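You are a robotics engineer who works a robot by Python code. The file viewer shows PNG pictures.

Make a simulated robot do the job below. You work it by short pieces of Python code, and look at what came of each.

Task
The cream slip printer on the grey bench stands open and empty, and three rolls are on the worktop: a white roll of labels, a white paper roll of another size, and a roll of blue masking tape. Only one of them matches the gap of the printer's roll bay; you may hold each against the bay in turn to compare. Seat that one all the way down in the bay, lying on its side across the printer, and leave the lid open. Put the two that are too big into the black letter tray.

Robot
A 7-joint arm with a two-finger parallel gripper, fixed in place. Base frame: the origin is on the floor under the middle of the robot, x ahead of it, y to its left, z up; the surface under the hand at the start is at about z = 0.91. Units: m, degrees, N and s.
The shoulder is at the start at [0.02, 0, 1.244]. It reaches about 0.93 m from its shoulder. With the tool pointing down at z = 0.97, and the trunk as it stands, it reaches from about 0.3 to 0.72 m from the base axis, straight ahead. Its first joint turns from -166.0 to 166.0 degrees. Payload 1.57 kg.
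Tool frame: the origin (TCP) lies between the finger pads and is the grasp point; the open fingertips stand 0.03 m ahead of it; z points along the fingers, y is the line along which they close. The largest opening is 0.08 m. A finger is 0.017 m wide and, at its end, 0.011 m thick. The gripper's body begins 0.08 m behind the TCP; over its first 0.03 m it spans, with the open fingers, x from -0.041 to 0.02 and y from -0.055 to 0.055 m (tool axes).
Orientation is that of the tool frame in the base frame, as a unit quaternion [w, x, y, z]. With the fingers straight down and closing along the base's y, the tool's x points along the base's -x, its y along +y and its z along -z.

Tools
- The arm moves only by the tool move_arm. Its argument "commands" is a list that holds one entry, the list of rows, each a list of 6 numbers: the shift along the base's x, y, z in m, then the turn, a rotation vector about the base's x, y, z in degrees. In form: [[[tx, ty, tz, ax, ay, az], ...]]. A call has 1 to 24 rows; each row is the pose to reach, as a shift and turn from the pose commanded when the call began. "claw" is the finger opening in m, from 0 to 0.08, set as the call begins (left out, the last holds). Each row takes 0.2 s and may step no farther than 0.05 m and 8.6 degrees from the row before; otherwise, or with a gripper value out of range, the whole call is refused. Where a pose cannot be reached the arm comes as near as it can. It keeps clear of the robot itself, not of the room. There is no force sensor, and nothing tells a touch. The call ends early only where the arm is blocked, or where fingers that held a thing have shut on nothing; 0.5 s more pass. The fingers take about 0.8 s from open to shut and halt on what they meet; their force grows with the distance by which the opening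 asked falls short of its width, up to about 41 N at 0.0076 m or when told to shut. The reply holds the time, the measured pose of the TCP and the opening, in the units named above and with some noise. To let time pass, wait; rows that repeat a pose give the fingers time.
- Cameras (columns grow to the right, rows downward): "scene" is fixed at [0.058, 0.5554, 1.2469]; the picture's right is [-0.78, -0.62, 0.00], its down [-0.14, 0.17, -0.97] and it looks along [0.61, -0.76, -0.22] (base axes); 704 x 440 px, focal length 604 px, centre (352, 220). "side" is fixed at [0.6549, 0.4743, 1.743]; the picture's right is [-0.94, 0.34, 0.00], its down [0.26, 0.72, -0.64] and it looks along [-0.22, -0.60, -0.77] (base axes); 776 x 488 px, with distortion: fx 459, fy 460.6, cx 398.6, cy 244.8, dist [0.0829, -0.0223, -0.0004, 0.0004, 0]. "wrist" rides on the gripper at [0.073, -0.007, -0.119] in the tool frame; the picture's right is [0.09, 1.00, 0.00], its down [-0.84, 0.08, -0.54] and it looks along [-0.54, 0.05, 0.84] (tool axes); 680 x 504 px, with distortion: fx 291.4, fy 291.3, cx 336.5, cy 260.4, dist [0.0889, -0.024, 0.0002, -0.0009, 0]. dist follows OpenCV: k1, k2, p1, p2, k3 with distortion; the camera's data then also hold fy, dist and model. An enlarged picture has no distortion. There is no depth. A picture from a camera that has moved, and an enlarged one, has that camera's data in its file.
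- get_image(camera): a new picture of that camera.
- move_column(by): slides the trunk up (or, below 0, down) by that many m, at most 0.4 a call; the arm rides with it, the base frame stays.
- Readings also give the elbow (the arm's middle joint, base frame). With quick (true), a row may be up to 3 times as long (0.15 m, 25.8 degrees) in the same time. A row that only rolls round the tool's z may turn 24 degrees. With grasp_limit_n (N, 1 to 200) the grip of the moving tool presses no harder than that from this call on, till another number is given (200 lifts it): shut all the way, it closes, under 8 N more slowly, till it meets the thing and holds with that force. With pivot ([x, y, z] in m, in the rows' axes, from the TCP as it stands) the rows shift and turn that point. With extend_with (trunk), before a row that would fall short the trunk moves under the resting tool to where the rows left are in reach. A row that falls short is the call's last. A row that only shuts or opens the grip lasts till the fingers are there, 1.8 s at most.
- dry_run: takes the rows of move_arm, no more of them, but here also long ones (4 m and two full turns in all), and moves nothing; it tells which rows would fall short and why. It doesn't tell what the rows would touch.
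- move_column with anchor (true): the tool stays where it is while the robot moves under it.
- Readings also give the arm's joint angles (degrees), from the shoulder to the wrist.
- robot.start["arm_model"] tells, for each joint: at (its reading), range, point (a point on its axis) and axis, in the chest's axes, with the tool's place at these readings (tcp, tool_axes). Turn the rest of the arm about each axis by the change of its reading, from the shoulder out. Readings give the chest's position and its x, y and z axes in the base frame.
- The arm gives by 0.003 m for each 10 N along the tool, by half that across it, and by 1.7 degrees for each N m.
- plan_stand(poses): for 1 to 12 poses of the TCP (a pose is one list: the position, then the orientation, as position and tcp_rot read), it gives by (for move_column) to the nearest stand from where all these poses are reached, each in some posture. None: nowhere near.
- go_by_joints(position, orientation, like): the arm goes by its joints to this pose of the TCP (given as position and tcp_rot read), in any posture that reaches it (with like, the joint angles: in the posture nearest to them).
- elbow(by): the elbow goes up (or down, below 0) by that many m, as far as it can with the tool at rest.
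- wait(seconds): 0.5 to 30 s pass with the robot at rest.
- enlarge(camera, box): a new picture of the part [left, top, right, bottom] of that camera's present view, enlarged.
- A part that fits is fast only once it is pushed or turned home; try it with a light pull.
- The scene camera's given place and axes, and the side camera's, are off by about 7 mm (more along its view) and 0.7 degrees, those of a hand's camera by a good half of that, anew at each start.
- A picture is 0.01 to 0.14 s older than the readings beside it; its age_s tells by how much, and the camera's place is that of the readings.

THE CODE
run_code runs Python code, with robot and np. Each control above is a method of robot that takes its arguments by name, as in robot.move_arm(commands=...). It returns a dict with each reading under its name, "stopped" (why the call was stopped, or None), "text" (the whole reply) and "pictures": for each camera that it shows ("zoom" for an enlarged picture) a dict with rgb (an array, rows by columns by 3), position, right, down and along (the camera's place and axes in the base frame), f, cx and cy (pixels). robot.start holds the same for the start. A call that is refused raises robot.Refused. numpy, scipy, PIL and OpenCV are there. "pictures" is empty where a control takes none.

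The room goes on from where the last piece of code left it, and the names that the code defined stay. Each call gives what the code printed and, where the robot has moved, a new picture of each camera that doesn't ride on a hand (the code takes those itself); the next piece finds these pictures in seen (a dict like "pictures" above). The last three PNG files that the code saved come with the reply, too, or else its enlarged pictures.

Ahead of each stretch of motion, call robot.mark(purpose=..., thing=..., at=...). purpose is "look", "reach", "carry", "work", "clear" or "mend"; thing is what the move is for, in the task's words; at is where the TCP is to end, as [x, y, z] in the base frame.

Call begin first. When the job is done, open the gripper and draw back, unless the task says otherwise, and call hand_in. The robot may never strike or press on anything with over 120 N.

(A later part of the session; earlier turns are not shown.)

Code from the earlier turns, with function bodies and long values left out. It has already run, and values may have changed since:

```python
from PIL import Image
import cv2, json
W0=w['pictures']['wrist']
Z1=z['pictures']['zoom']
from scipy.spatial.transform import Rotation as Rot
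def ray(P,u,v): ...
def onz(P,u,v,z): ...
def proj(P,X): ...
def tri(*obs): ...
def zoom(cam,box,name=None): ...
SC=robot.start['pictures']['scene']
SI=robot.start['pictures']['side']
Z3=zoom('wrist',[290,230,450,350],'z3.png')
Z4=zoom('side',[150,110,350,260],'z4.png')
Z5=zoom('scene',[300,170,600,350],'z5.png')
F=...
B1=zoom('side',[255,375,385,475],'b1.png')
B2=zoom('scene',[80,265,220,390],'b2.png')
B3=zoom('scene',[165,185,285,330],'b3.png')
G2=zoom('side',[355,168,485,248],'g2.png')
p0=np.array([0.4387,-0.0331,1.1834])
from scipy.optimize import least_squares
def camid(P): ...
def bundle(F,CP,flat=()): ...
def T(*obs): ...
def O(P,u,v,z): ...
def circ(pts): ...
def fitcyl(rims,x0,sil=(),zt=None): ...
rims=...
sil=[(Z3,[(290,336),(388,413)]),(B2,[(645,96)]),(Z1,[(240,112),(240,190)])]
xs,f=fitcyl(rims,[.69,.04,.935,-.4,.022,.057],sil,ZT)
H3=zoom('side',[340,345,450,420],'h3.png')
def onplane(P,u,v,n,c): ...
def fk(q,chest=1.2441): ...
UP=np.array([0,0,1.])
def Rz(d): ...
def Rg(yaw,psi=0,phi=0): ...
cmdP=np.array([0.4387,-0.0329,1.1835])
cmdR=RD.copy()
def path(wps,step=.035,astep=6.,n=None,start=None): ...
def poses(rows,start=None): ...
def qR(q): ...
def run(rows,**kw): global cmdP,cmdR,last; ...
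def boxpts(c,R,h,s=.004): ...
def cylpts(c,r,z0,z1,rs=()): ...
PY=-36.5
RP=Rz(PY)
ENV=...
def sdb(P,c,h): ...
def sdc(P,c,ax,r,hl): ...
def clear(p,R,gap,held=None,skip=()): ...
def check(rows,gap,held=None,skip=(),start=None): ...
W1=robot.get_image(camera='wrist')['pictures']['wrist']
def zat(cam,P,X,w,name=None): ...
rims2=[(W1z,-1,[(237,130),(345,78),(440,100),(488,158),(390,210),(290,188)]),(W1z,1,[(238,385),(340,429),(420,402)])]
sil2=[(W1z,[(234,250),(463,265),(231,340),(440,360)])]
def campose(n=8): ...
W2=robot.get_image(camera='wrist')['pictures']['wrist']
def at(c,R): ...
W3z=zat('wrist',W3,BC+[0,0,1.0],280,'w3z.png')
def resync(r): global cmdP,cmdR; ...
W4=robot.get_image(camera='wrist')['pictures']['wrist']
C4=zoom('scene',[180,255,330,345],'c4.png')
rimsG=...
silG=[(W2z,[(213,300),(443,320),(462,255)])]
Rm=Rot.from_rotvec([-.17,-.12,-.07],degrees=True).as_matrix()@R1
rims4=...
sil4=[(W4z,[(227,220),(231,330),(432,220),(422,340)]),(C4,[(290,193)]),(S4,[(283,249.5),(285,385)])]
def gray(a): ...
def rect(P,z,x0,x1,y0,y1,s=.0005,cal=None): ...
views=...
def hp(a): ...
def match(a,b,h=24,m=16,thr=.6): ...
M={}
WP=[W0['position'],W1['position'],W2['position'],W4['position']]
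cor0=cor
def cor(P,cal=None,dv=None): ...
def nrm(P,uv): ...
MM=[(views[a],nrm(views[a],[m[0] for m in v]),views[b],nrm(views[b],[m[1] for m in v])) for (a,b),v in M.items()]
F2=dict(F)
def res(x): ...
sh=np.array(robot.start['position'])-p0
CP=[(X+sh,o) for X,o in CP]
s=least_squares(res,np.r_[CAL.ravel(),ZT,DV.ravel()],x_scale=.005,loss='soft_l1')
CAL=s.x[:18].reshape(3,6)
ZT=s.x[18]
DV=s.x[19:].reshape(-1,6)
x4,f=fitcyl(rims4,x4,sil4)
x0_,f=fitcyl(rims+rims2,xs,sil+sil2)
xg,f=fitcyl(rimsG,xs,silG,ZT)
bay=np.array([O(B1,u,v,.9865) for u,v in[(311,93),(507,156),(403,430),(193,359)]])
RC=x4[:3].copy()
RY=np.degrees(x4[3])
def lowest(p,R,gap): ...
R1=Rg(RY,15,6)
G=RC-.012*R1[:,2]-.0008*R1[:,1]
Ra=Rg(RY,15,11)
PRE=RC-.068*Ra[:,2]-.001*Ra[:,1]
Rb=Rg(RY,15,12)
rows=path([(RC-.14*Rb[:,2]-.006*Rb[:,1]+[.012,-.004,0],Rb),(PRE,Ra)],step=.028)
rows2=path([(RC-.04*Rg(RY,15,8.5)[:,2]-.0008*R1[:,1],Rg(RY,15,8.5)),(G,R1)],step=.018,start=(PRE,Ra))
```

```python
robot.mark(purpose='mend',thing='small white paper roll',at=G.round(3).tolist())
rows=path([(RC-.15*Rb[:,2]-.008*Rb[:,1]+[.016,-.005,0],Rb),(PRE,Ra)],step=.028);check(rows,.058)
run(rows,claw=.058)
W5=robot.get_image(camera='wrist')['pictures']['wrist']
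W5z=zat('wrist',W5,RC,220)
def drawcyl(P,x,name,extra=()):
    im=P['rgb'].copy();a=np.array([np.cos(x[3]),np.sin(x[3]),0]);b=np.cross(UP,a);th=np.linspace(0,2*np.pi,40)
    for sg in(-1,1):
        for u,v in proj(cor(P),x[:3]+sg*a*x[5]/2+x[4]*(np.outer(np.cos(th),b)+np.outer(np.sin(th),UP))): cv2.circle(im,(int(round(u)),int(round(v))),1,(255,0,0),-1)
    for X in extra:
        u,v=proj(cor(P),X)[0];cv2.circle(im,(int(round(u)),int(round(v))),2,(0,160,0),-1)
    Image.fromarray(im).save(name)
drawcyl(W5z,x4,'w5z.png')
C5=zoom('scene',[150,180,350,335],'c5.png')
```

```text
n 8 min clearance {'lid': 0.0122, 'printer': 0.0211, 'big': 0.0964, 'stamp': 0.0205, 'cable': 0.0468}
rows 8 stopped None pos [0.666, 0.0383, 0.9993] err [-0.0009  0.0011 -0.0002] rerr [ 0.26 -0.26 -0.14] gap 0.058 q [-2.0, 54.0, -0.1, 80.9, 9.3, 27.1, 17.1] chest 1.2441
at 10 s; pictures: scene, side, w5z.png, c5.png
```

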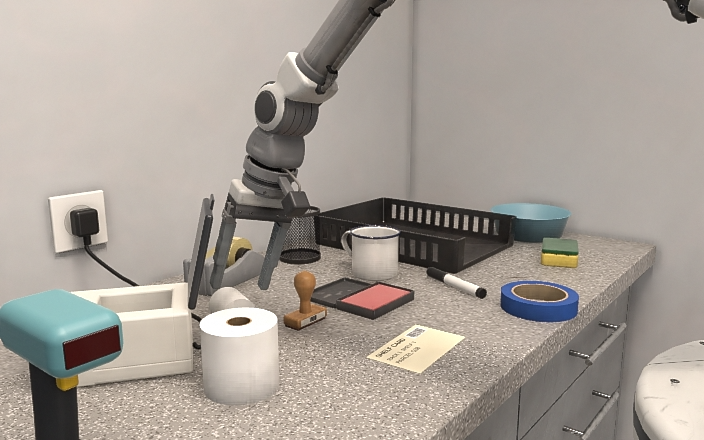

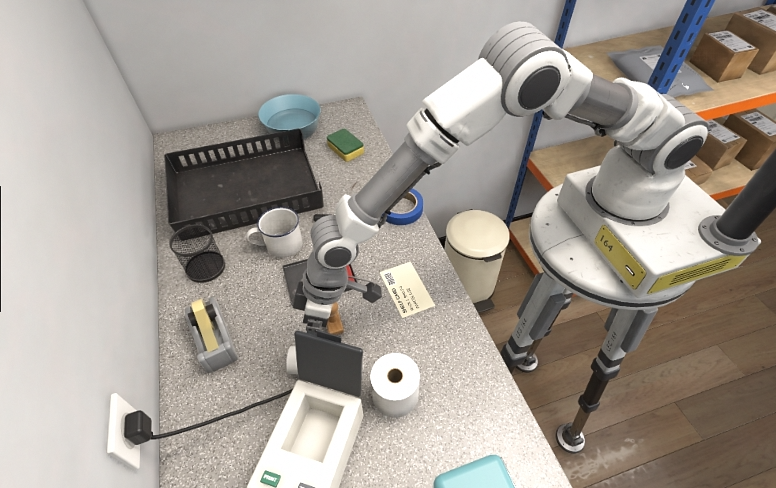

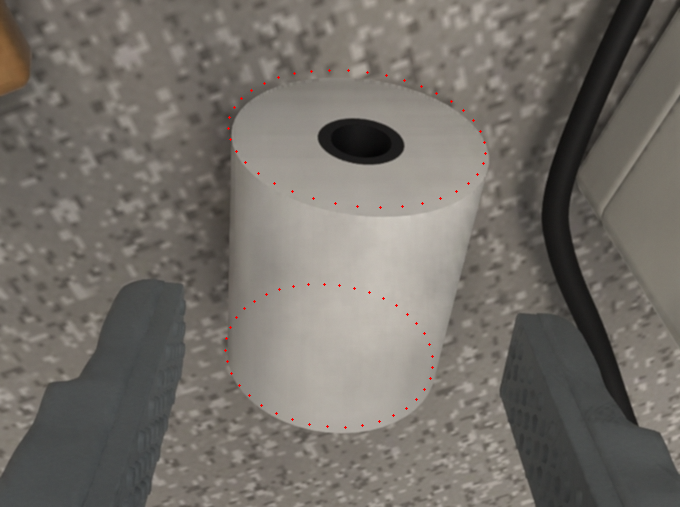

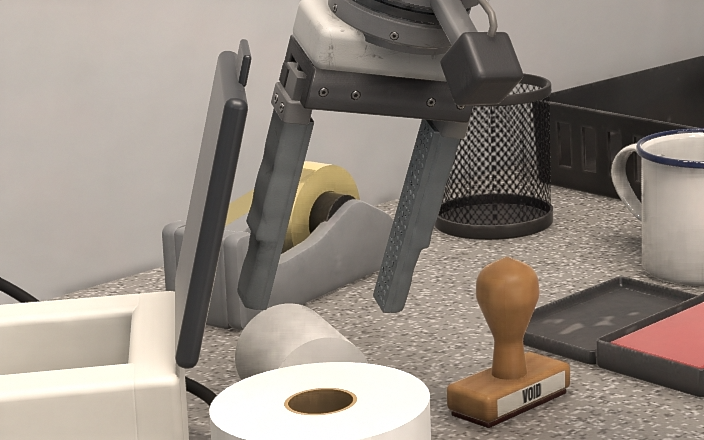

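```python
av=np.array([np.cos(x4[3]),np.sin(x4[3]),0])
G=G+.0015*av+[0,0,.0004]
Rm_=Rg(RY,15,8.5)
rows=path([(RC+.0015*av-.04*Rm_[:,2]-.0008*R1[:,1],Rm_),(G,R1)],step=.018)
r=run(rows)
if not r['stopped'] and np.linalg.norm(np.array(r['position'])-cmdP)<.003:
    run(np.zeros((1,6)),claw=0,grasp_limit_n=35)
W6z=zoom('wrist',[210,140,470,333],'w6z.png')
C6=zoom('scene',[150,180,350,335],'c6.png')
```

```text
rows 6 stopped None pos [0.6859, 0.0441, 0.9466] err [-0.0001  0.002  -0.0004] rerr [-0.01 -0.14 -0.15] gap 0.058 q [-7.4, 63.2, -5.6, 71.0, 7.0, 29.9, 22.0] chest 1.2441
rows 1 stopped None pos [0.6858, 0.0441, 0.9464] err [-0.0002  0.002  -0.0006] rerr [-0.01 -0.14 -0.15] gap 0.0487 q [-7.4, 63.2, -5.7, 71.0, 7.0, 29.9, 22.0] chest 1.2441
at 13 s; pictures: scene, side, w6z.png, c6.png
```

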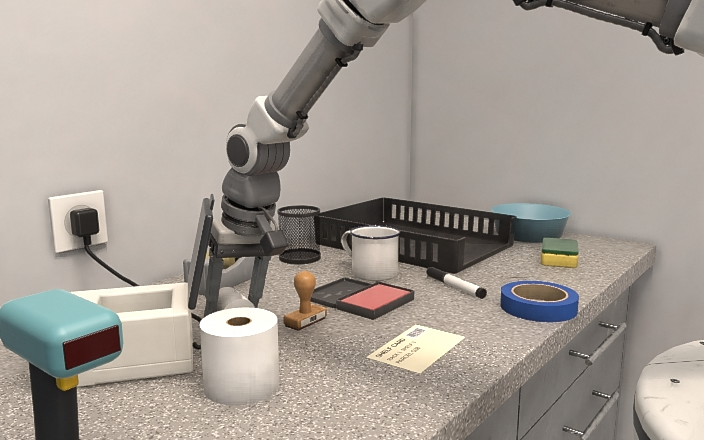

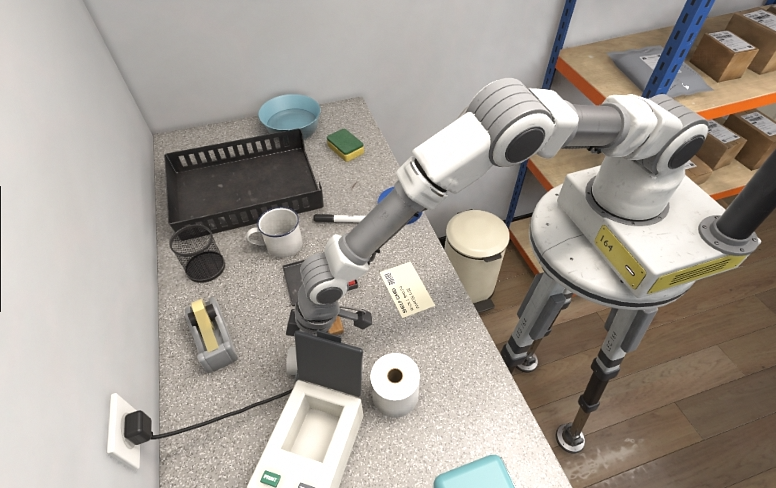

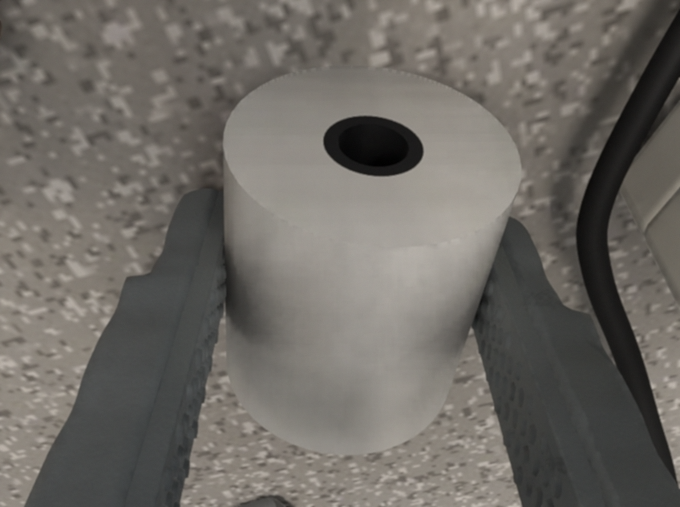

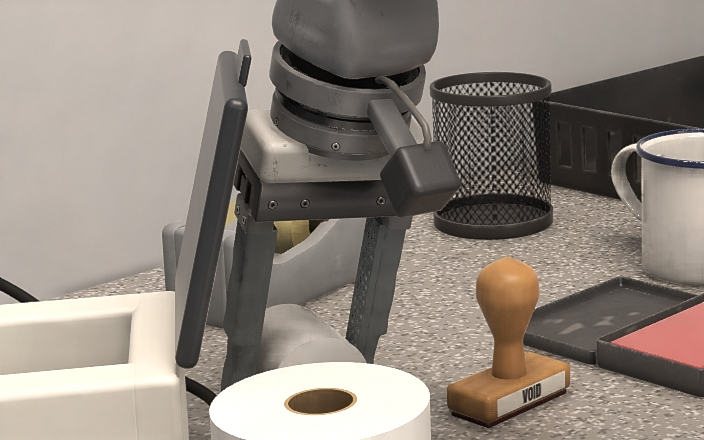

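```python
bv=np.cross(UP,av)
BC=np.array([.6963,.1851,0]);R2=Rg(PY,15,0)
def at(c,R): return (np.array(c)-.012*R[:,2],R)
robot.mark(purpose='carry',thing='small white paper roll',at=at(BC+[0,0,.953],R2)[0].round(3).tolist())
held=(np.array([0,0,.012]),R1.T@av,.025,.029)
rows=path([(cmdP+[0,0,.03]-.006*bv,Rg(RY,15,7))],step=.02,n=3);check(rows,.049,held)
run(rows)
W7z=zoom('wrist',[210,140,470,333],'w7z.png')
def core(P,box=(280,70,470,230)):
    g=cv2.cvtColor(P['rgb'],cv2.COLOR_RGB2GRAY)[box[1]:box[3],box[0]:box[2]];m=(g<.45*np.median(g)).astype('uint8')
    n,l,st,c=cv2.connectedComponentsWithStats(m);i=1+st[1:,4].argmax();return c[i]+box[:2],st[i,4]
print(core(W6z),core(W7z))
```

```text
n 3 min clearance {'lid': 0.0085, 'printer': 0.0147, 'big': 0.0447, 'stamp': 0.0314, 'cable': 0.0097}
rows 3 stopped None pos [0.684, 0.0386, 0.9779] err [0.0002 0.002  0.0009] rerr [ 0.1   0.12 -0.14] gap 0.0487 q [-6.0, 59.4, -4.7, 73.1, 7.3, 31.3, 20.6] chest 1.2441
(array([372.9101, 145.5975]), np.int32(4559)) (array([372.9283, 145.673 ]), np.int32(4547))
at 14 s; pictures: scene, side, w7z.png
```

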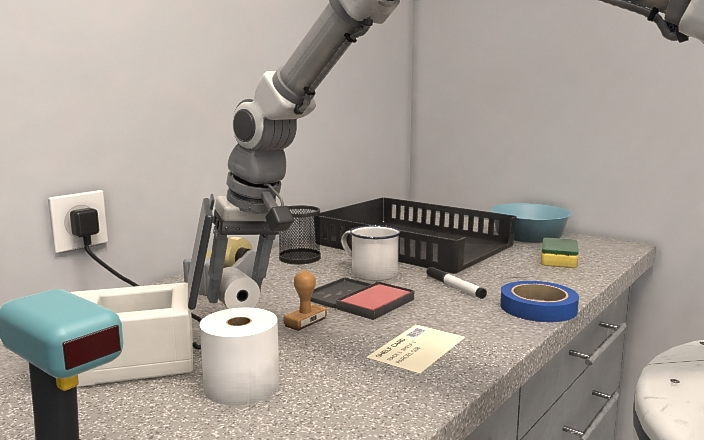

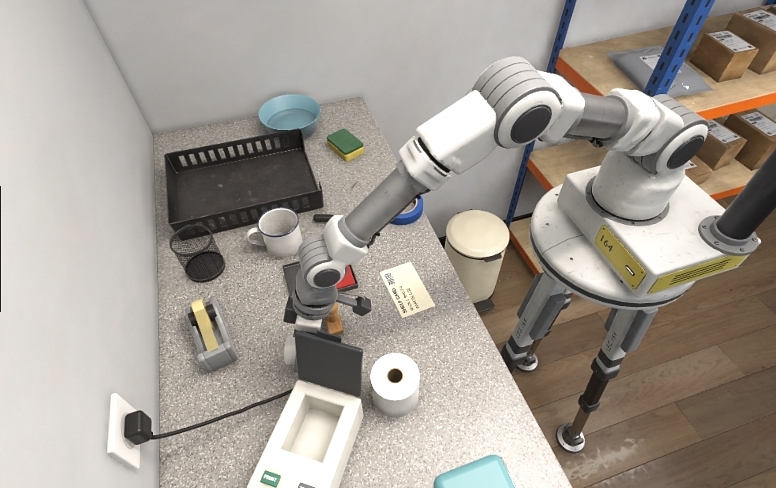

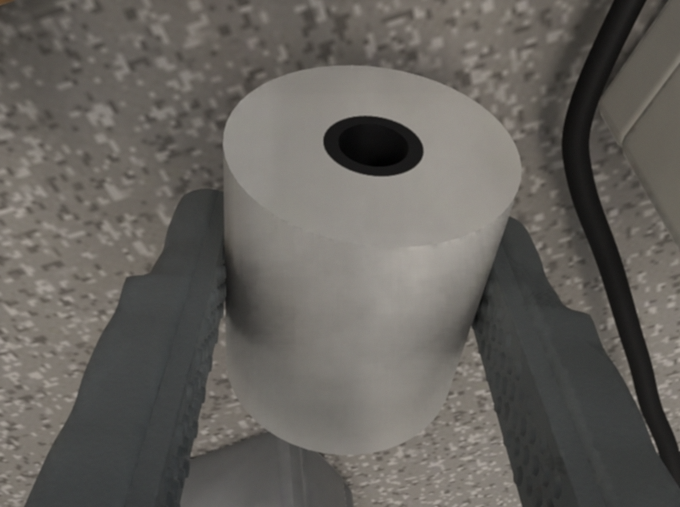

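```python
wps=[at([.682,.020,1.025],Rg(RY-.5,15,8)),
     at([.677,.010,1.10],Rg(RY-2,15,8)),
     at([.674,.048,1.166],Rg(RY-6,15,6)),
     at([.677,.125,1.168],Rg(RY-11,15,3)),
     at([.690,.180,1.10],Rg(PY+.5,15,.3)),
     at(BC+[0,-.001,1.033],R2)]
rows=path(wps,step=.027);check(rows,.049,held)
t=robot.dry_run(commands=[rows.tolist()])['text'];print(t)
if 'every row' in t:
    run(rows)
    W8=robot.get_image(camera='wrist')['pictures']['wrist']
    W8c=zoom('wrist',[210,140,470,333]);print(core(W8c))
    W8z=zat('wrist',W8,BC+[0,0,1.0],300,'w8z.png')
    S8=zoom('side',[255,360,385,475],'s8.png')
    C8=zoom('scene',[60,215,220,325],'c8.png')
```

```text
n 19 min clearance {'lid': 0.0095, 'printer': 0.0208, 'big': 0.0746, 'stamp': 0.0308, 'cable': 0.023}
every row is in reach
rows 19 stopped None pos [0.6933, 0.1875, 1.0448] err [-0.0005  0.0016  0.0002] rerr [ 0.2  -0.2  -0.26] gap 0.0487 q [-25.3, 65.1, -14.5, 49.4, 0.9, 57.7, 56.4] chest 1.2441
(array([372.9498, 145.6592]), np.int32(4545))
at 18 s; pictures: scene, side, w8z.png, s8.png, c8.png
```

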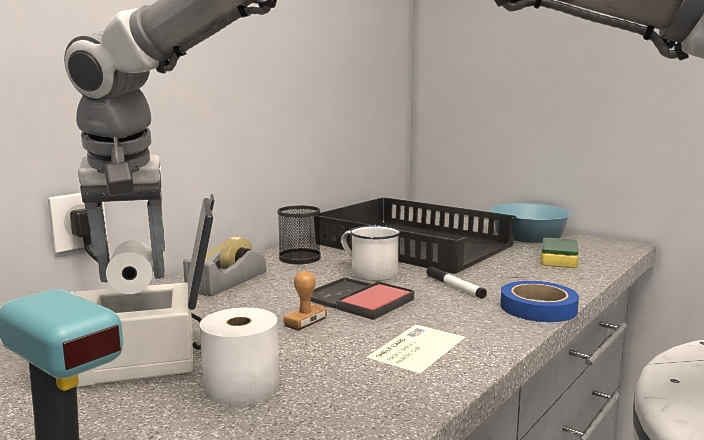

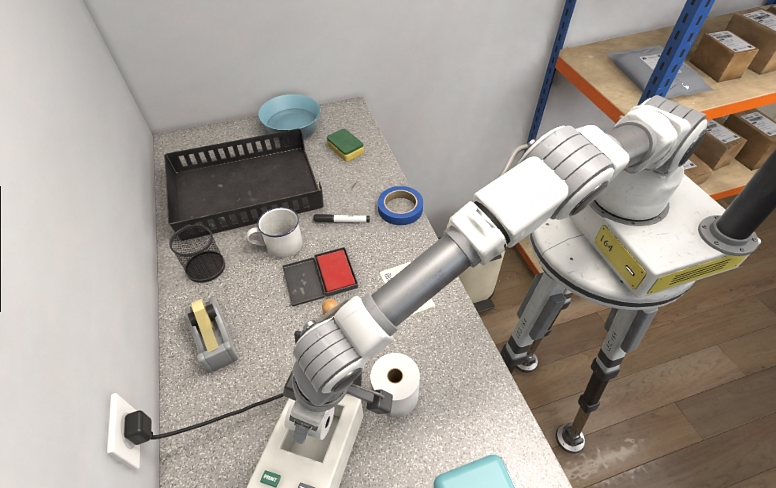

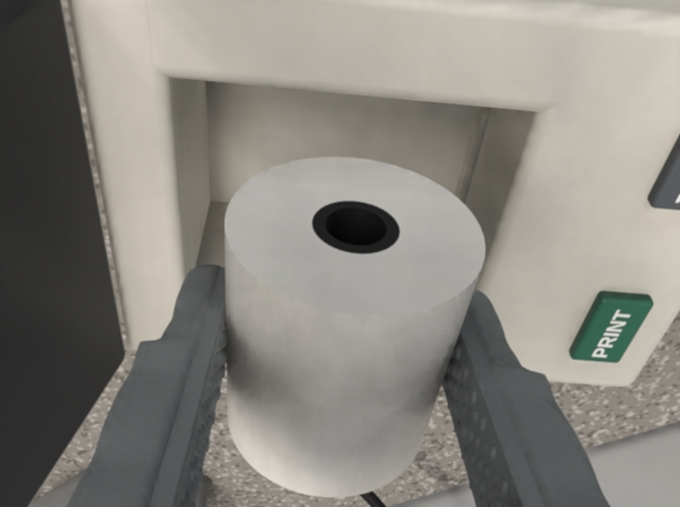

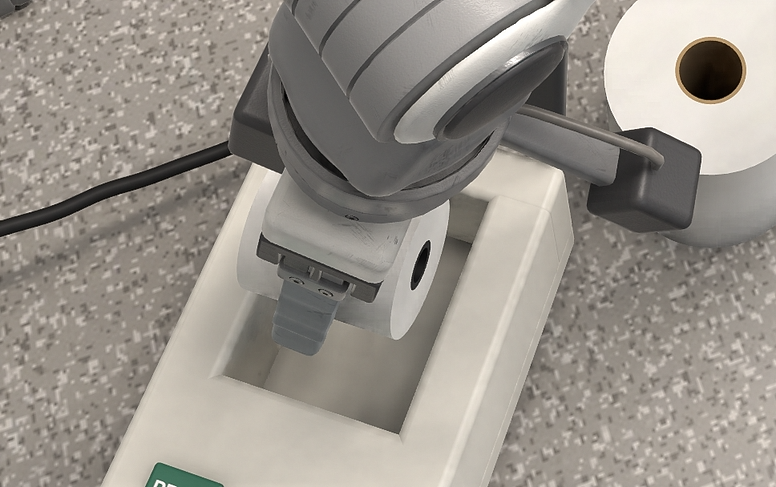

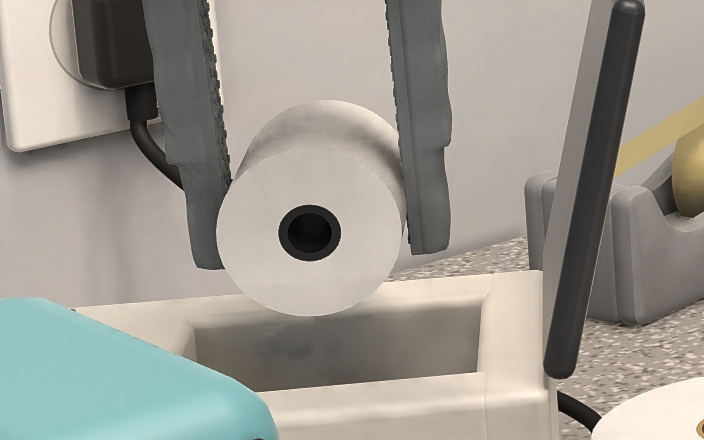

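```python
def pf(X): return RP.T@(np.array(X)-BC)
X,e=T((W8z,356,227),(S8,421,265),(C8,309.5,232.5));print('near end centre',pf(X),e, pf(T((S8,421,265),(C8,309.5,232.5))[0]))
rims8=[(W8z,-1,[(224,228),(260,175),(340,157),(430,180),(485,252)]),(W8z,1,[(235,445),(280,485),(335,497),(395,478)]),
 (C8,-1,[(216,235),(310,316),(403,232),(243,293)]),(C8,1,[(325,100),(270,120)]),(S8,1,[(237,262),(247,212)]),(S8,-1,[(390,318),(398,339),(449,212),(430,290)])]
sil8=[(W8z,[(227,350),(455,345)]),(S8,[(360,329)])]
x8,f=fitcyl(rims8,np.r_[BC[:2],1.033,np.radians(PY),.025,.057],sil8);print(pf(x8[:3]),np.degrees(x8[3]),x8[4:],f)
print('near back',pf(T((W8z,169,76),(S8,490,201),(C8,477,373))[0]),'near front',pf(T((W8z,536,111),(S8,399,433))[0]))
print('far front',pf(T((S8,222,375),(C8,193,327))[0]),'far back',pf(T((B1,314,99),(C8,483,304))[0]))
X,e=T((W8z,211,202),(B1,335,161));print('floor far back',pf(X),e)
zf=X[2]
print('floor far edge',pf(O(B1,245,372,zf)),pf(O(B1,335,161,zf)),'floor back edge',pf(O(B1,480,206,zf)),pf(O(W8z,206,85,zf)),'floor front',pf(O(W8z,489,112,zf)),pf(O(W8z,466,198,zf)),pf(O(W3z,307,242,zf)),pf(O(W3z,418,68,zf)))
print('near edge',[pf(O(B1,u,v,.9845)) for u,v in[(503,163),(403,422)]],[pf(O(W8z,u,v,.9855)) for u,v in[(175,77),(530,111)]])
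```

```text
near end centre [-0.0299 -0.0004  1.032 ] [6.82259435585338e-05, 0.00030145836927075406, 0.00024021305108697517] [-0.0299 -0.0004  1.032 ]
[-0.0011 -0.0006  1.0314] -36.612968930397926 [0.0249 0.057 ] [ 0.0371  0.2709  0.0604  0.0318  0.0164  0.0196  0.2497  0.2493  0.3194
  0.0779  0.495   0.483   0.1178  0.2694  0.0434  0.1264  0.4593  0.2653
  0.1144  0.0672  0.5797 -0.1703 -0.0225  0.5564]
near back [-0.0345 -0.0432  0.9867] near front [-0.0337  0.0427  0.985 ]
far front [0.0343 0.0431 0.9852] far back [ 0.0341 -0.0434  0.9847]
floor far back [ 0.0341 -0.0422  0.9331] [0.00026019840222766703, 0.00026019840222753216]
floor far edge [0.0335 0.0315 0.9331] [ 0.034  -0.042   0.9331] floor back edge [-0.0204 -0.0423  0.9331] [-0.0079 -0.0427  0.9331] floor front [-0.0079  0.0464  0.9331] [0.0237 0.047  0.9331] [0.0329 0.0532 0.9331] [-0.0315  0.0529  0.9331]
near edge [array([-0.034 , -0.0419,  0.9845]), array([-0.0341,  0.0416,  0.9845])] [array([-0.0339, -0.042 ,  0.9855]), array([-0.0338,  0.0411,  0.9855])]
at 18 s; pictures: none, as the robot has not moved
```

```python
tgt=cmdP+RP@[.0011,.0005,-.0740]
rows=path([(cmdP+RP@[.0011,.0005,-.018],R2),(tgt,R2)],step=.016)
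run(rows)
W9c=zoom('wrist',[210,140,470,333],'w9c.png');print(core(W9c))
S9=zoom('side',[255,360,385,475],'s9.png')
C9=zoom('scene',[60,215,220,325],'c9.png')
```

```text
rows 7 stopped None pos [0.6945, 0.1875, 0.9709] err [-0.0005  0.0018  0.0003] rerr [ 0.2  -0.2  -0.26] gap 0.0487 q [-25.0, 72.2, -14.2, 47.9, 1.2, 52.2, 57.6] chest 1.2441
Traceback (most recent call last):
  File "code28", line 5, in <module>
    W9c=zoom('wrist',[210,140,470,333],'w9c.png');print(core(W9c))
                                                        ~~~~^^^^^
  File "code25", line 12, in core
    n,l,st,c=cv2.connectedComponentsWithStats(m);i=1+st[1:,4].argmax();return c[i]+box[:2],st[i,4]
                                                     ~~~~~~~~~~~~~~~^^
ValueError: attempt to get argmax of an empty sequence
at 20 s; pictures: scene, side, w9c.png
```

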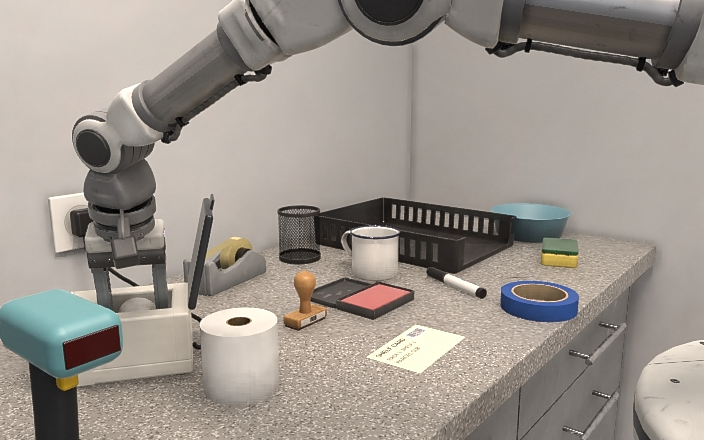

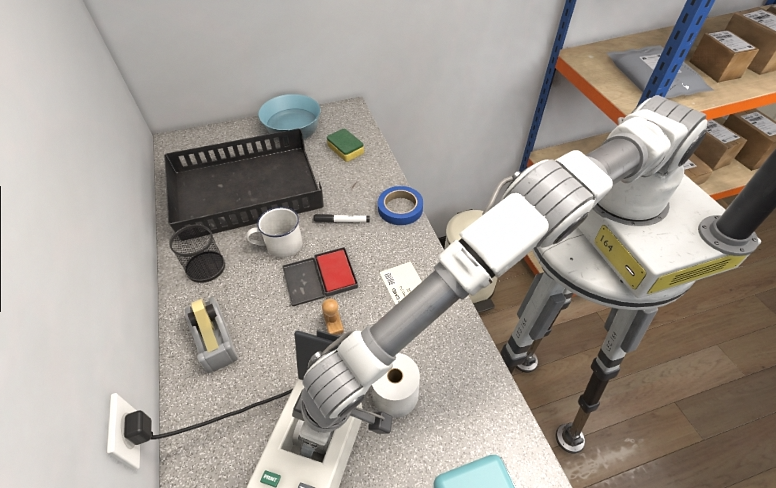

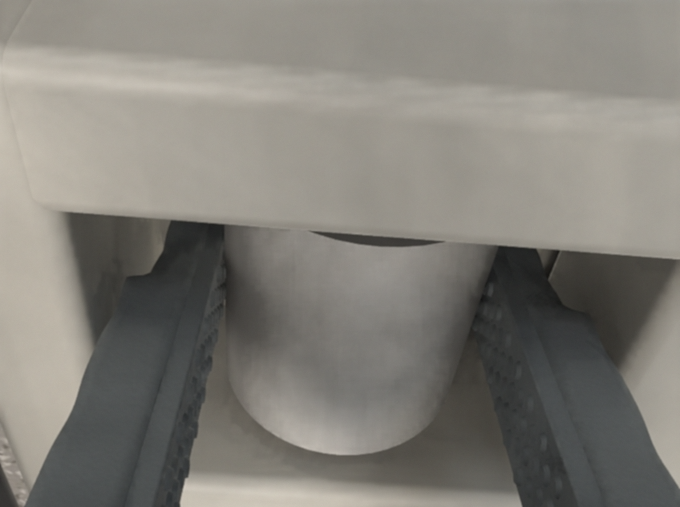

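```python
Y1=zoom('side',[240,120,380,220],'y1.png')
Y2=zoom('scene',[410,195,540,280],'y2.png')
print('scanner',T((SI,499,459),(SC,110,316)),T((SI,438,480),(SC,62,292)))
print('hole',circ([O(H3,u,v,.9877) for u,v in[(340,201),(436.5,201),(388,155),(388,247)]]))
print('out',circ([O(H3,u,v,.9877) for u,v in[(225.5,203),(551,203),(388,51),(388,360)]]))
print(T((H3,388,201),(C4,276.5,320.5)))
print('tape out',circ([O(G2,u,v,.935) for u,v in[(136,212),(408,203),(272,112),(272,304)]]))
print('tape in',circ([O(G2,u,v,.935) for u,v in[(180,208),(365,204),(272,141),(272,272)]]))
```

```text
scanner (array([0.4674, 0.34  , 1.0739]), [0.0001646451331223478, 0.0001646451331223521]) (array([0.5529, 0.3354, 1.0723]), [0.0011998872577141306, 0.0011998872577141364])
hole (array([0.5478, 0.1501]), np.float64(0.012449407986393924))
out (array([0.5478, 0.15  ]), np.float64(0.04187609780293194))
(array([0.5479, 0.15  , 0.9879]), [0.00020965637854127684, 0.00020965637854121315])
tape out (array([ 0.3811, -0.2907]), np.float64(0.05582247601125369))
tape in (array([ 0.381 , -0.2905]), np.float64(0.038027690111182365))
at 20 s; pictures: y1.png, y2.png
```

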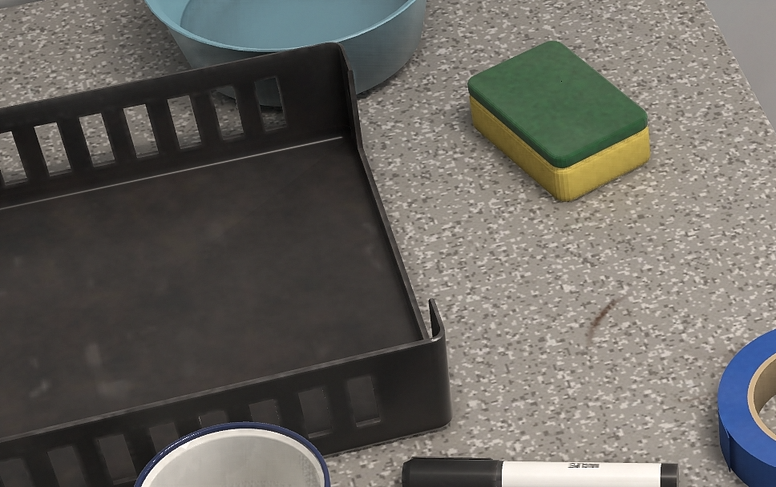

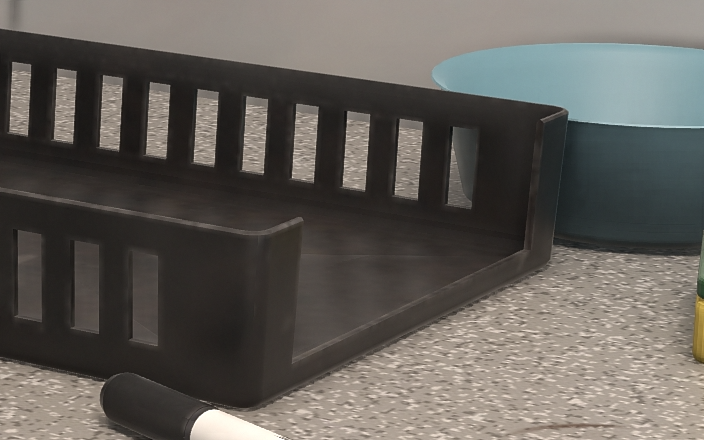

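```python
print('near post tip',T((Y1,432,299),(Y2,300,218)));print('far post tip',T((Y1,351,70),(Y2,541,120)))
print('far post foot',T((Y1,359,146),(Y2,527,251)));print('near corner',T((Y1,442,338),(Y2,262,234)))
print('near wall',O(Y1,420,343,.974),O(Y1,0,439,.974),O(Z4,130,369,.974))
print('far wall',O(Y1,325,43,.974),O(Y1,0,107,.974))
for z in(.912,.915,.92):print('floor line',O(Y1,340,138,z),O(Y1,0,207,z))
print('mug',T((Z4,474,363),(Z5,177,153)))
HC=np.array([.5478,.1501,.9878])
R3=Rg(-42);G3p=HC-.0255*R3[:,1]+[0,0,-.004]
print(G3p,clear(G3p,R3,.04,skip=('big',)))
ENV['scanner']=boxpts(np.array([.515,.375,1.05]),np.eye(3),np.array([.06,.045,.035]))
ENV['small']=np.array([BC+RP@[w_,.025*np.cos(t),.958+.025*np.sin(t)] for w_ in np.linspace(-.028,.028,12) for t in np.linspace(0,6.28,40)])
for yaw in(-95,-105):
  for c in[(.608,-.412),(.612,-.416),(.618,-.42)]:
    for lean in(0,2):
      R=Rot.from_rotvec(np.array([-.57,-.82,0])*lean,degrees=True).as_matrix()@Rg(yaw);p=np.r_[c,.914]-.074*R[:,2]-.0255*R[:,1]
      r_=[np.r_[q-cmdP,Rot.from_matrix(Q@cmdR.T).as_rotvec(degrees=True)].tolist() for q,Q in[(cmdP+[0,0,.08],R2),(G3p+[0,0,.06],R3),(G3p,R3),(G3p+[-.02,-.02,.12],R3),(p+[-.01,.01,.1],R),(p+[0,0,.07],R),(p,R)]]
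      print(yaw,c,lean,R[:,2],robot.dry_run(commands=[r_])['text'])
```

```text
near post tip (array([ 0.5571, -0.3818,  0.9745]), [0.00014826770432793711, 0.00014826770432805573])
far post tip (array([ 0.5568, -0.5765,  0.9747]), [0.0002297237067507166, 0.0002297237067507568])
far post foot (array([ 0.5605, -0.5795,  0.9208]), [0.0007997908403823703, 0.000799790840382613])
near corner (array([ 0.558 , -0.3553,  0.9734]), [0.0009377509359923432, 0.000937750935992325])
near wall [ 0.5696 -0.3536  0.974 ] [ 0.769  -0.3549  0.974 ] [ 0.8953 -0.355   0.974 ]
far wall [ 0.5651 -0.6066  0.974 ] [ 0.7411 -0.608   0.974 ]
floor line [ 0.5677 -0.6027  0.912 ] [ 0.7582 -0.6052  0.912 ]
floor line [ 0.568  -0.5987  0.915 ] [ 0.7578 -0.6013  0.915 ]
floor line [ 0.5685 -0.5922  0.92  ] [ 0.7572 -0.5947  0.92  ]
mug (array([ 0.6728, -0.2693,  0.9887]), [0.0006242370757735856, 0.0006242370757734314])
[0.5307 0.1311 0.9838] {'lid': 0.0222, 'printer': 0.0486, 'stamp': 0.1396, 'cable': 0.129}
-95 (0.608, -0.412) 0 [ 0.  0. -1.] every row is in reach
-95 (0.608, -0.412) 2 [ 0.0286 -0.0199 -0.9994] every row is in reach
-95 (0.612, -0.416) 0 [ 0.  0. -1.] every row is in reach
-95 (0.612, -0.416) 2 [ 0.0286 -0.0199 -0.9994] every row is in reach
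-95 (0.618, -0.42) 0 [ 0.  0. -1.] would fall short: row 6, 7 (row 6: the arm is stretched; short by 0.012 m and 0.0 degrees; no clear posture reaches the last pose from here; it does with the tool turned by [-12.0, -10.0, 0.0] degrees about the base axes; with extend_with the robot looks for a place from which the rows are in reach)
-95 (0.618, -0.42) 2 [ 0.0286 -0.0199 -0.9994] every row is in reach
-105 (0.608, -0.412) 0 [ 0.  0. -1.] every row is in reach
-105 (0.608, -0.412) 2 [ 0.0286 -0.0199 -0.9994] every row is in reach
-105 (0.612, -0.416) 0 [ 0.  0. -1.] every row is in reach
-105 (0.612, -0.416) 2 [ 0.0286 -0.0199 -0.9994] every row is in reach
-105 (0.618, -0.42) 0 [ 0.  0. -1.] would fall short: row 6 (row 6: the arm is stretched; short by 0.006 m and 0.0 degrees; no clear posture reaches the last pose from here; it does with the tool turned by [-4.0, -14.0, 0.0] degrees about the base axes; with extend_with the robot looks for a place from which the rows are in reach)
-105 (0.618, -0.42) 2 [ 0.0286 -0.0199 -0.9994] every row is in reach
at 20 s; pictures: scene, side
```

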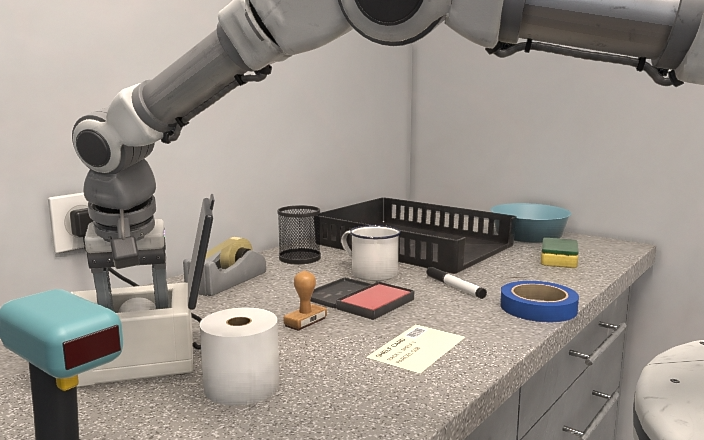

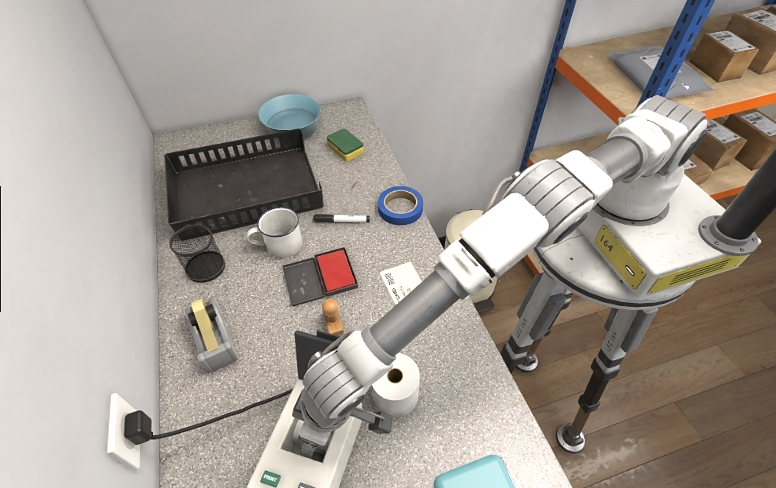

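```python
def W_(w_,l_,z): return BC+RP@[w_,l_,z]
upP=cmdP+[0,0,.07]+RP@[-.014,0,0];upR=Rg(PY,13,0)
rowsA=path([(cmdP+[0,0,.04]+RP@[-.004,0,0],R2),(upP,upR)],step=.028)
PRE3=G3p+[0,0,.052]
rowsB=path([(W_(-.075,-.012,1.058),Rg(-38,7)),(W_(-.104,-.07,1.056),Rg(-41,2)),(W_(-.103,-.13,1.045),R3),(PRE3+[.0004,-.0016,0],R3)],step=.03,start=(upP,upR))
check(rowsA,.0545);check(rowsB,.05,start=(upP,upR))
robot.mark(purpose='clear',thing='small white paper roll',at=upP.round(3).tolist())
run(np.zeros((1,6)),claw=.0545)
W10=zoom('wrist',[210,140,470,333],'w10.png')
r=run(rowsA)
W11=zoom('wrist',[170,20,510,272],'w11.png')
```

```text
n 5 min clearance {'lid': 0.0183, 'printer': -0.0009, 'big': 0.0679, 'stamp': 0.1689, 'cable': 0.0528, 'scanner': 0.0555, 'small': 0.0019}
n 9 min clearance {'lid': 0.0205, 'printer': 0.0247, 'big': 0.0181, 'stamp': 0.149, 'cable': 0.1041, 'scanner': 0.0653, 'small': 0.0321}
rows 1 stopped None pos [0.6949, 0.1879, 0.9709] err [-0.0001  0.0022  0.0003] rerr [ 0.2  -0.2  -0.26] gap 0.0545 q [-25.0, 72.3, -14.2, 47.7, 1.2, 52.3, 57.6] chest 1.2441
rows 5 stopped None pos [0.6832, 0.1966, 1.0406] err [-0.0005  0.0026  0.    ] rerr [-0.21 -0.12 -0.13] gap 0.0545 q [-25.6, 64.8, -13.7, 50.2, 1.5, 58.4, 56.4] chest 1.2441
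at 22 s; pictures: scene, side, w10.png, w11.png
```

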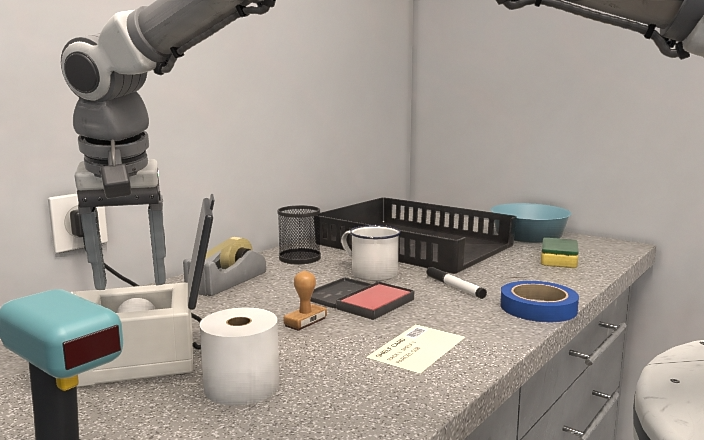

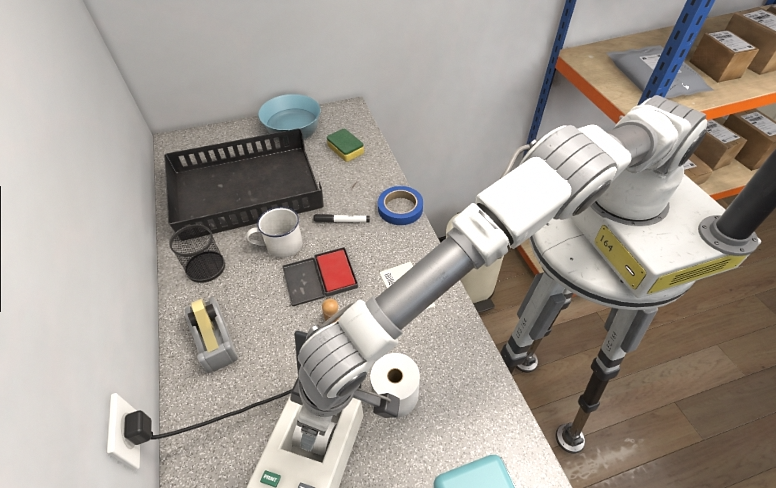

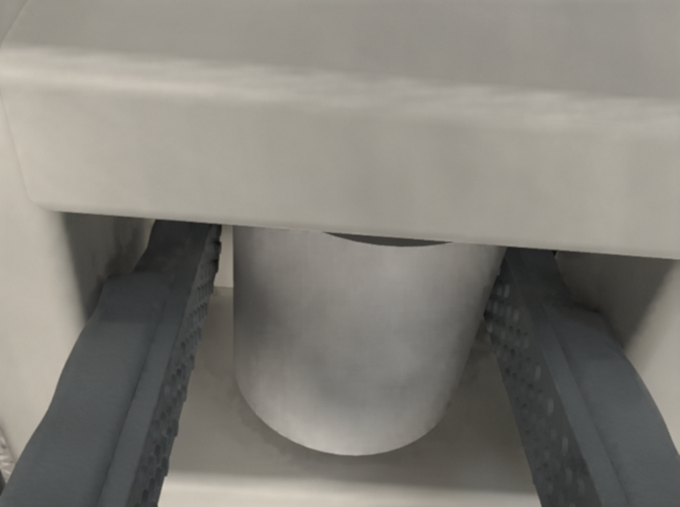

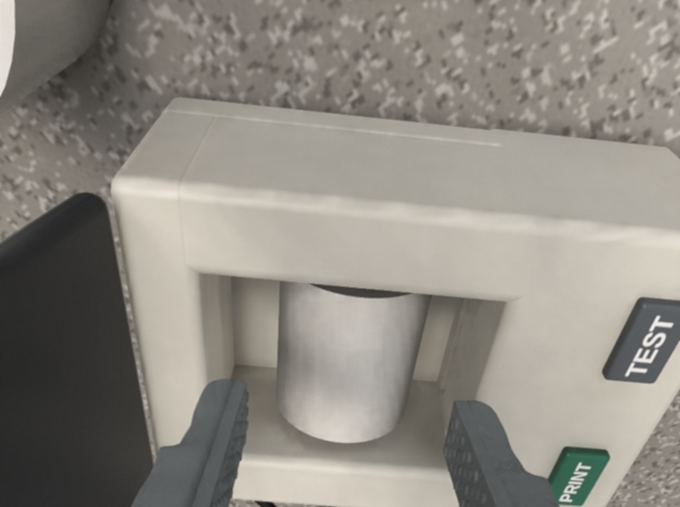

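```python
cmdP=cmdP+[-.0004,.002,.0001];cmdR=Rot.from_rotvec([.05,-.12,-.16],degrees=True).as_matrix()@cmdR
robot.mark(purpose='reach',thing='big white roll',at=G3p.round(3).tolist())
PRE3=G3p+[0,0,.046]
rowsB=path([(W_(-.075,-.012,1.052),Rg(-38,7)),(W_(-.104,-.07,1.052),Rg(-41,2)),(W_(-.102,-.13,1.042),R3),(PRE3,R3)],step=.03);check(rowsB,.045)
run(rowsB,claw=.04)
W12=robot.get_image(camera='wrist')['pictures']['wrist']
W12z=zat('wrist',W12,HC+[0,0,.01],200,'w12z.png')
C12=zat('scene',SC,HC+[0,0,.015],118,'c12.png')
S12=zat('side',SI,HC+[0,0,.015],130,'s12.png')
```

```text
n 9 min clearance {'lid': 0.0208, 'printer': 0.0255, 'big': 0.0121, 'stamp': 0.1503, 'cable': 0.1065, 'scanner': 0.0629, 'small': 0.0308}
rows 9 stopped None pos [0.5305, 0.1323, 1.0313] err [-0.0002  0.0012  0.0015] rerr [-0.07  0.15 -0.09] gap 0.04 q [-20.5, 43.5, -8.5, 94.1, 8.6, 43.1, 50.0] chest 1.2441
at 24 s; pictures: scene, side, w12z.png, c12.png, s12.png
```

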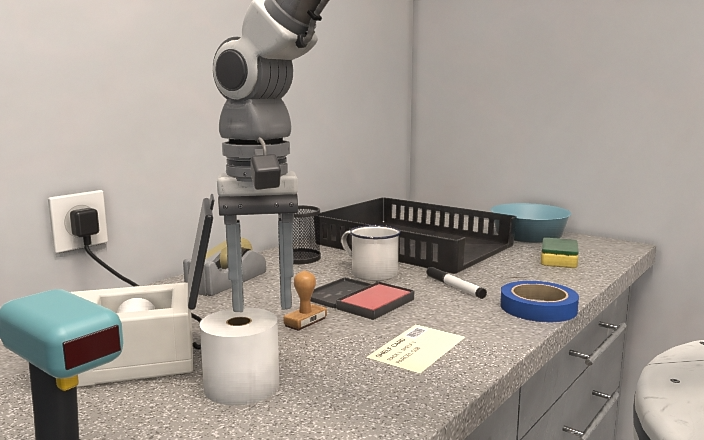

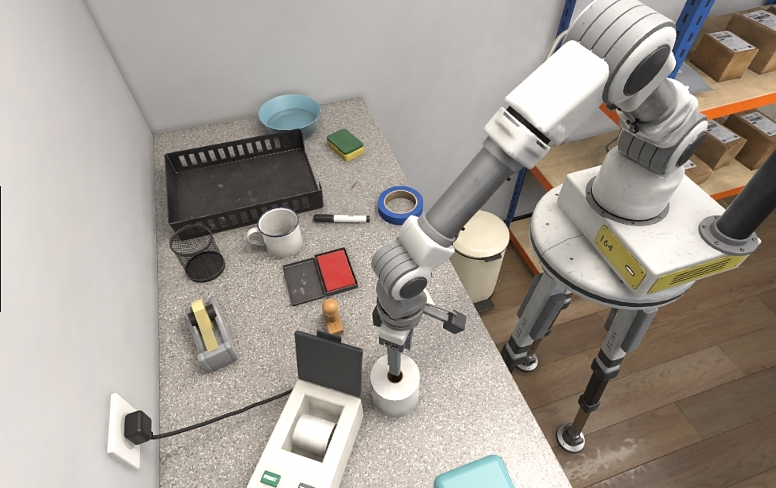

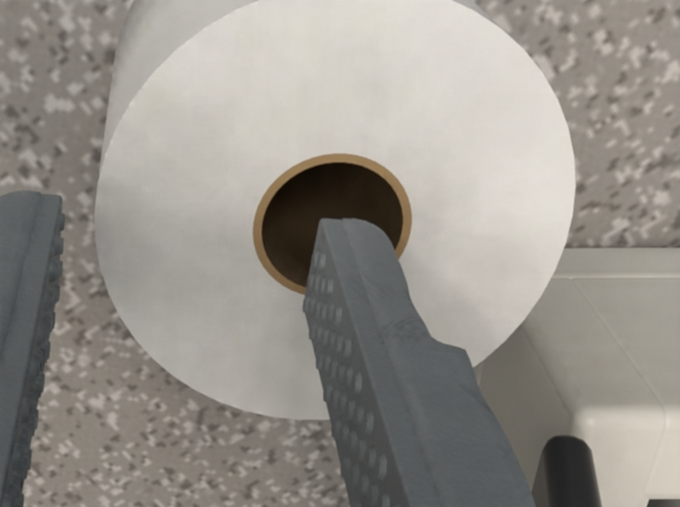

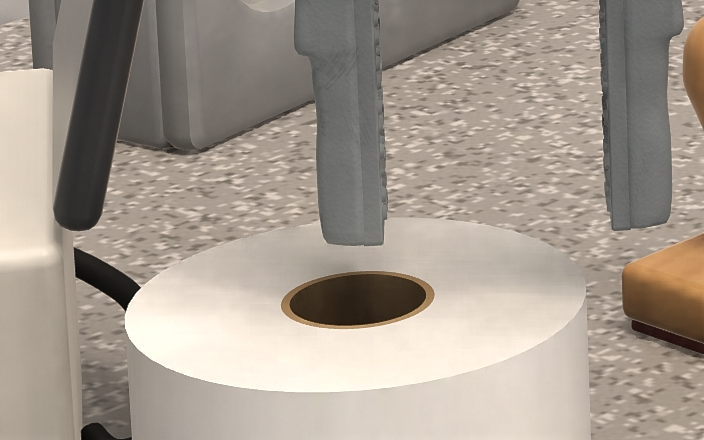

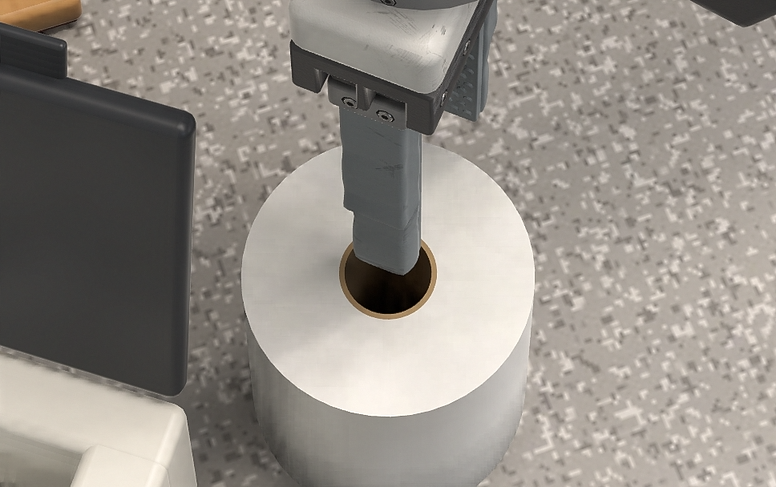

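```python
c,rr=circ([O(W12z,u,v,HC[2]) for u,v in[(262,232),(283,184),(338,162),(385,181),(403,219),(280,273)]]);print(c,rr)
pm=np.array(last['position']);print('hole in tool',R3.T@(np.r_[c,HC[2]]-pm))
X,e=T((W12z,320,218),(C12,383,245),(S12,419,256));print('finger corner (+x, inner) rel. hole',R3.T@(X-HC),e,R3.T@(X-pm))
X,e=T((C12,383,245),(S12,419,256));print(R3.T@(X-HC),e)
for u,v in[(320,218),(303,305)]: print(R3.T@(O(W12z,u,v,pm[2]-.03)-np.r_[c,HC[2]]))
```

```text
[0.5474 0.1492] 0.01238887968735919
hole in tool [-0.0012  0.0239  0.0435]
finger corner (+x, inner) rel. hole [ 0.0074 -0.0049 -0.0124] [0.0012062475565019143, 0.0012096496391053365, 0.002093647566715703] [0.0064 0.0199 0.0311]
[ 0.0079 -0.0041 -0.013 ] [0.0015375623789051762, 0.0015375623789052751]
[ 0.0079 -0.0054 -0.0135]
[-0.0084 -0.0054 -0.0135]
at 24 s; pictures: none, as the robot has not moved
```

```python
d=-.0007*R3[:,1]
r=run(path([(cmdP+d+[0,0,-.01],R3),(cmdP+d+[0,0,-.047],R3)],step=.016))
if not r['stopped'] and np.linalg.norm(np.array(r['position'])-cmdP)<.003:
    run(np.zeros((1,6)),claw=0,grasp_limit_n=38)
W13=zoom('wrist',[250,150,510,343],'w13.png')
C13=zat('scene',SC,HC+[0,0,-.01],240,'c13.png')
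```

```text
rows 5 stopped None pos [0.5291, 0.1305, 0.9837] err [-0.0012 -0.0001  0.0009] rerr [-0.17  0.19 -0.09] gap 0.04 q [-19.8, 48.8, -7.7, 93.7, 9.4, 38.3, 49.4] chest 1.2441
rows 1 stopped None pos [0.5291, 0.1308, 0.984] err [-0.0012  0.0002  0.0012] rerr [-0.07  0.15  0.06] gap 0.0321 q [-19.9, 48.8, -7.7, 93.8, 9.4, 38.2, 49.4] chest 1.2441
at 26 s; pictures: scene, side, w13.png, c13.png
```

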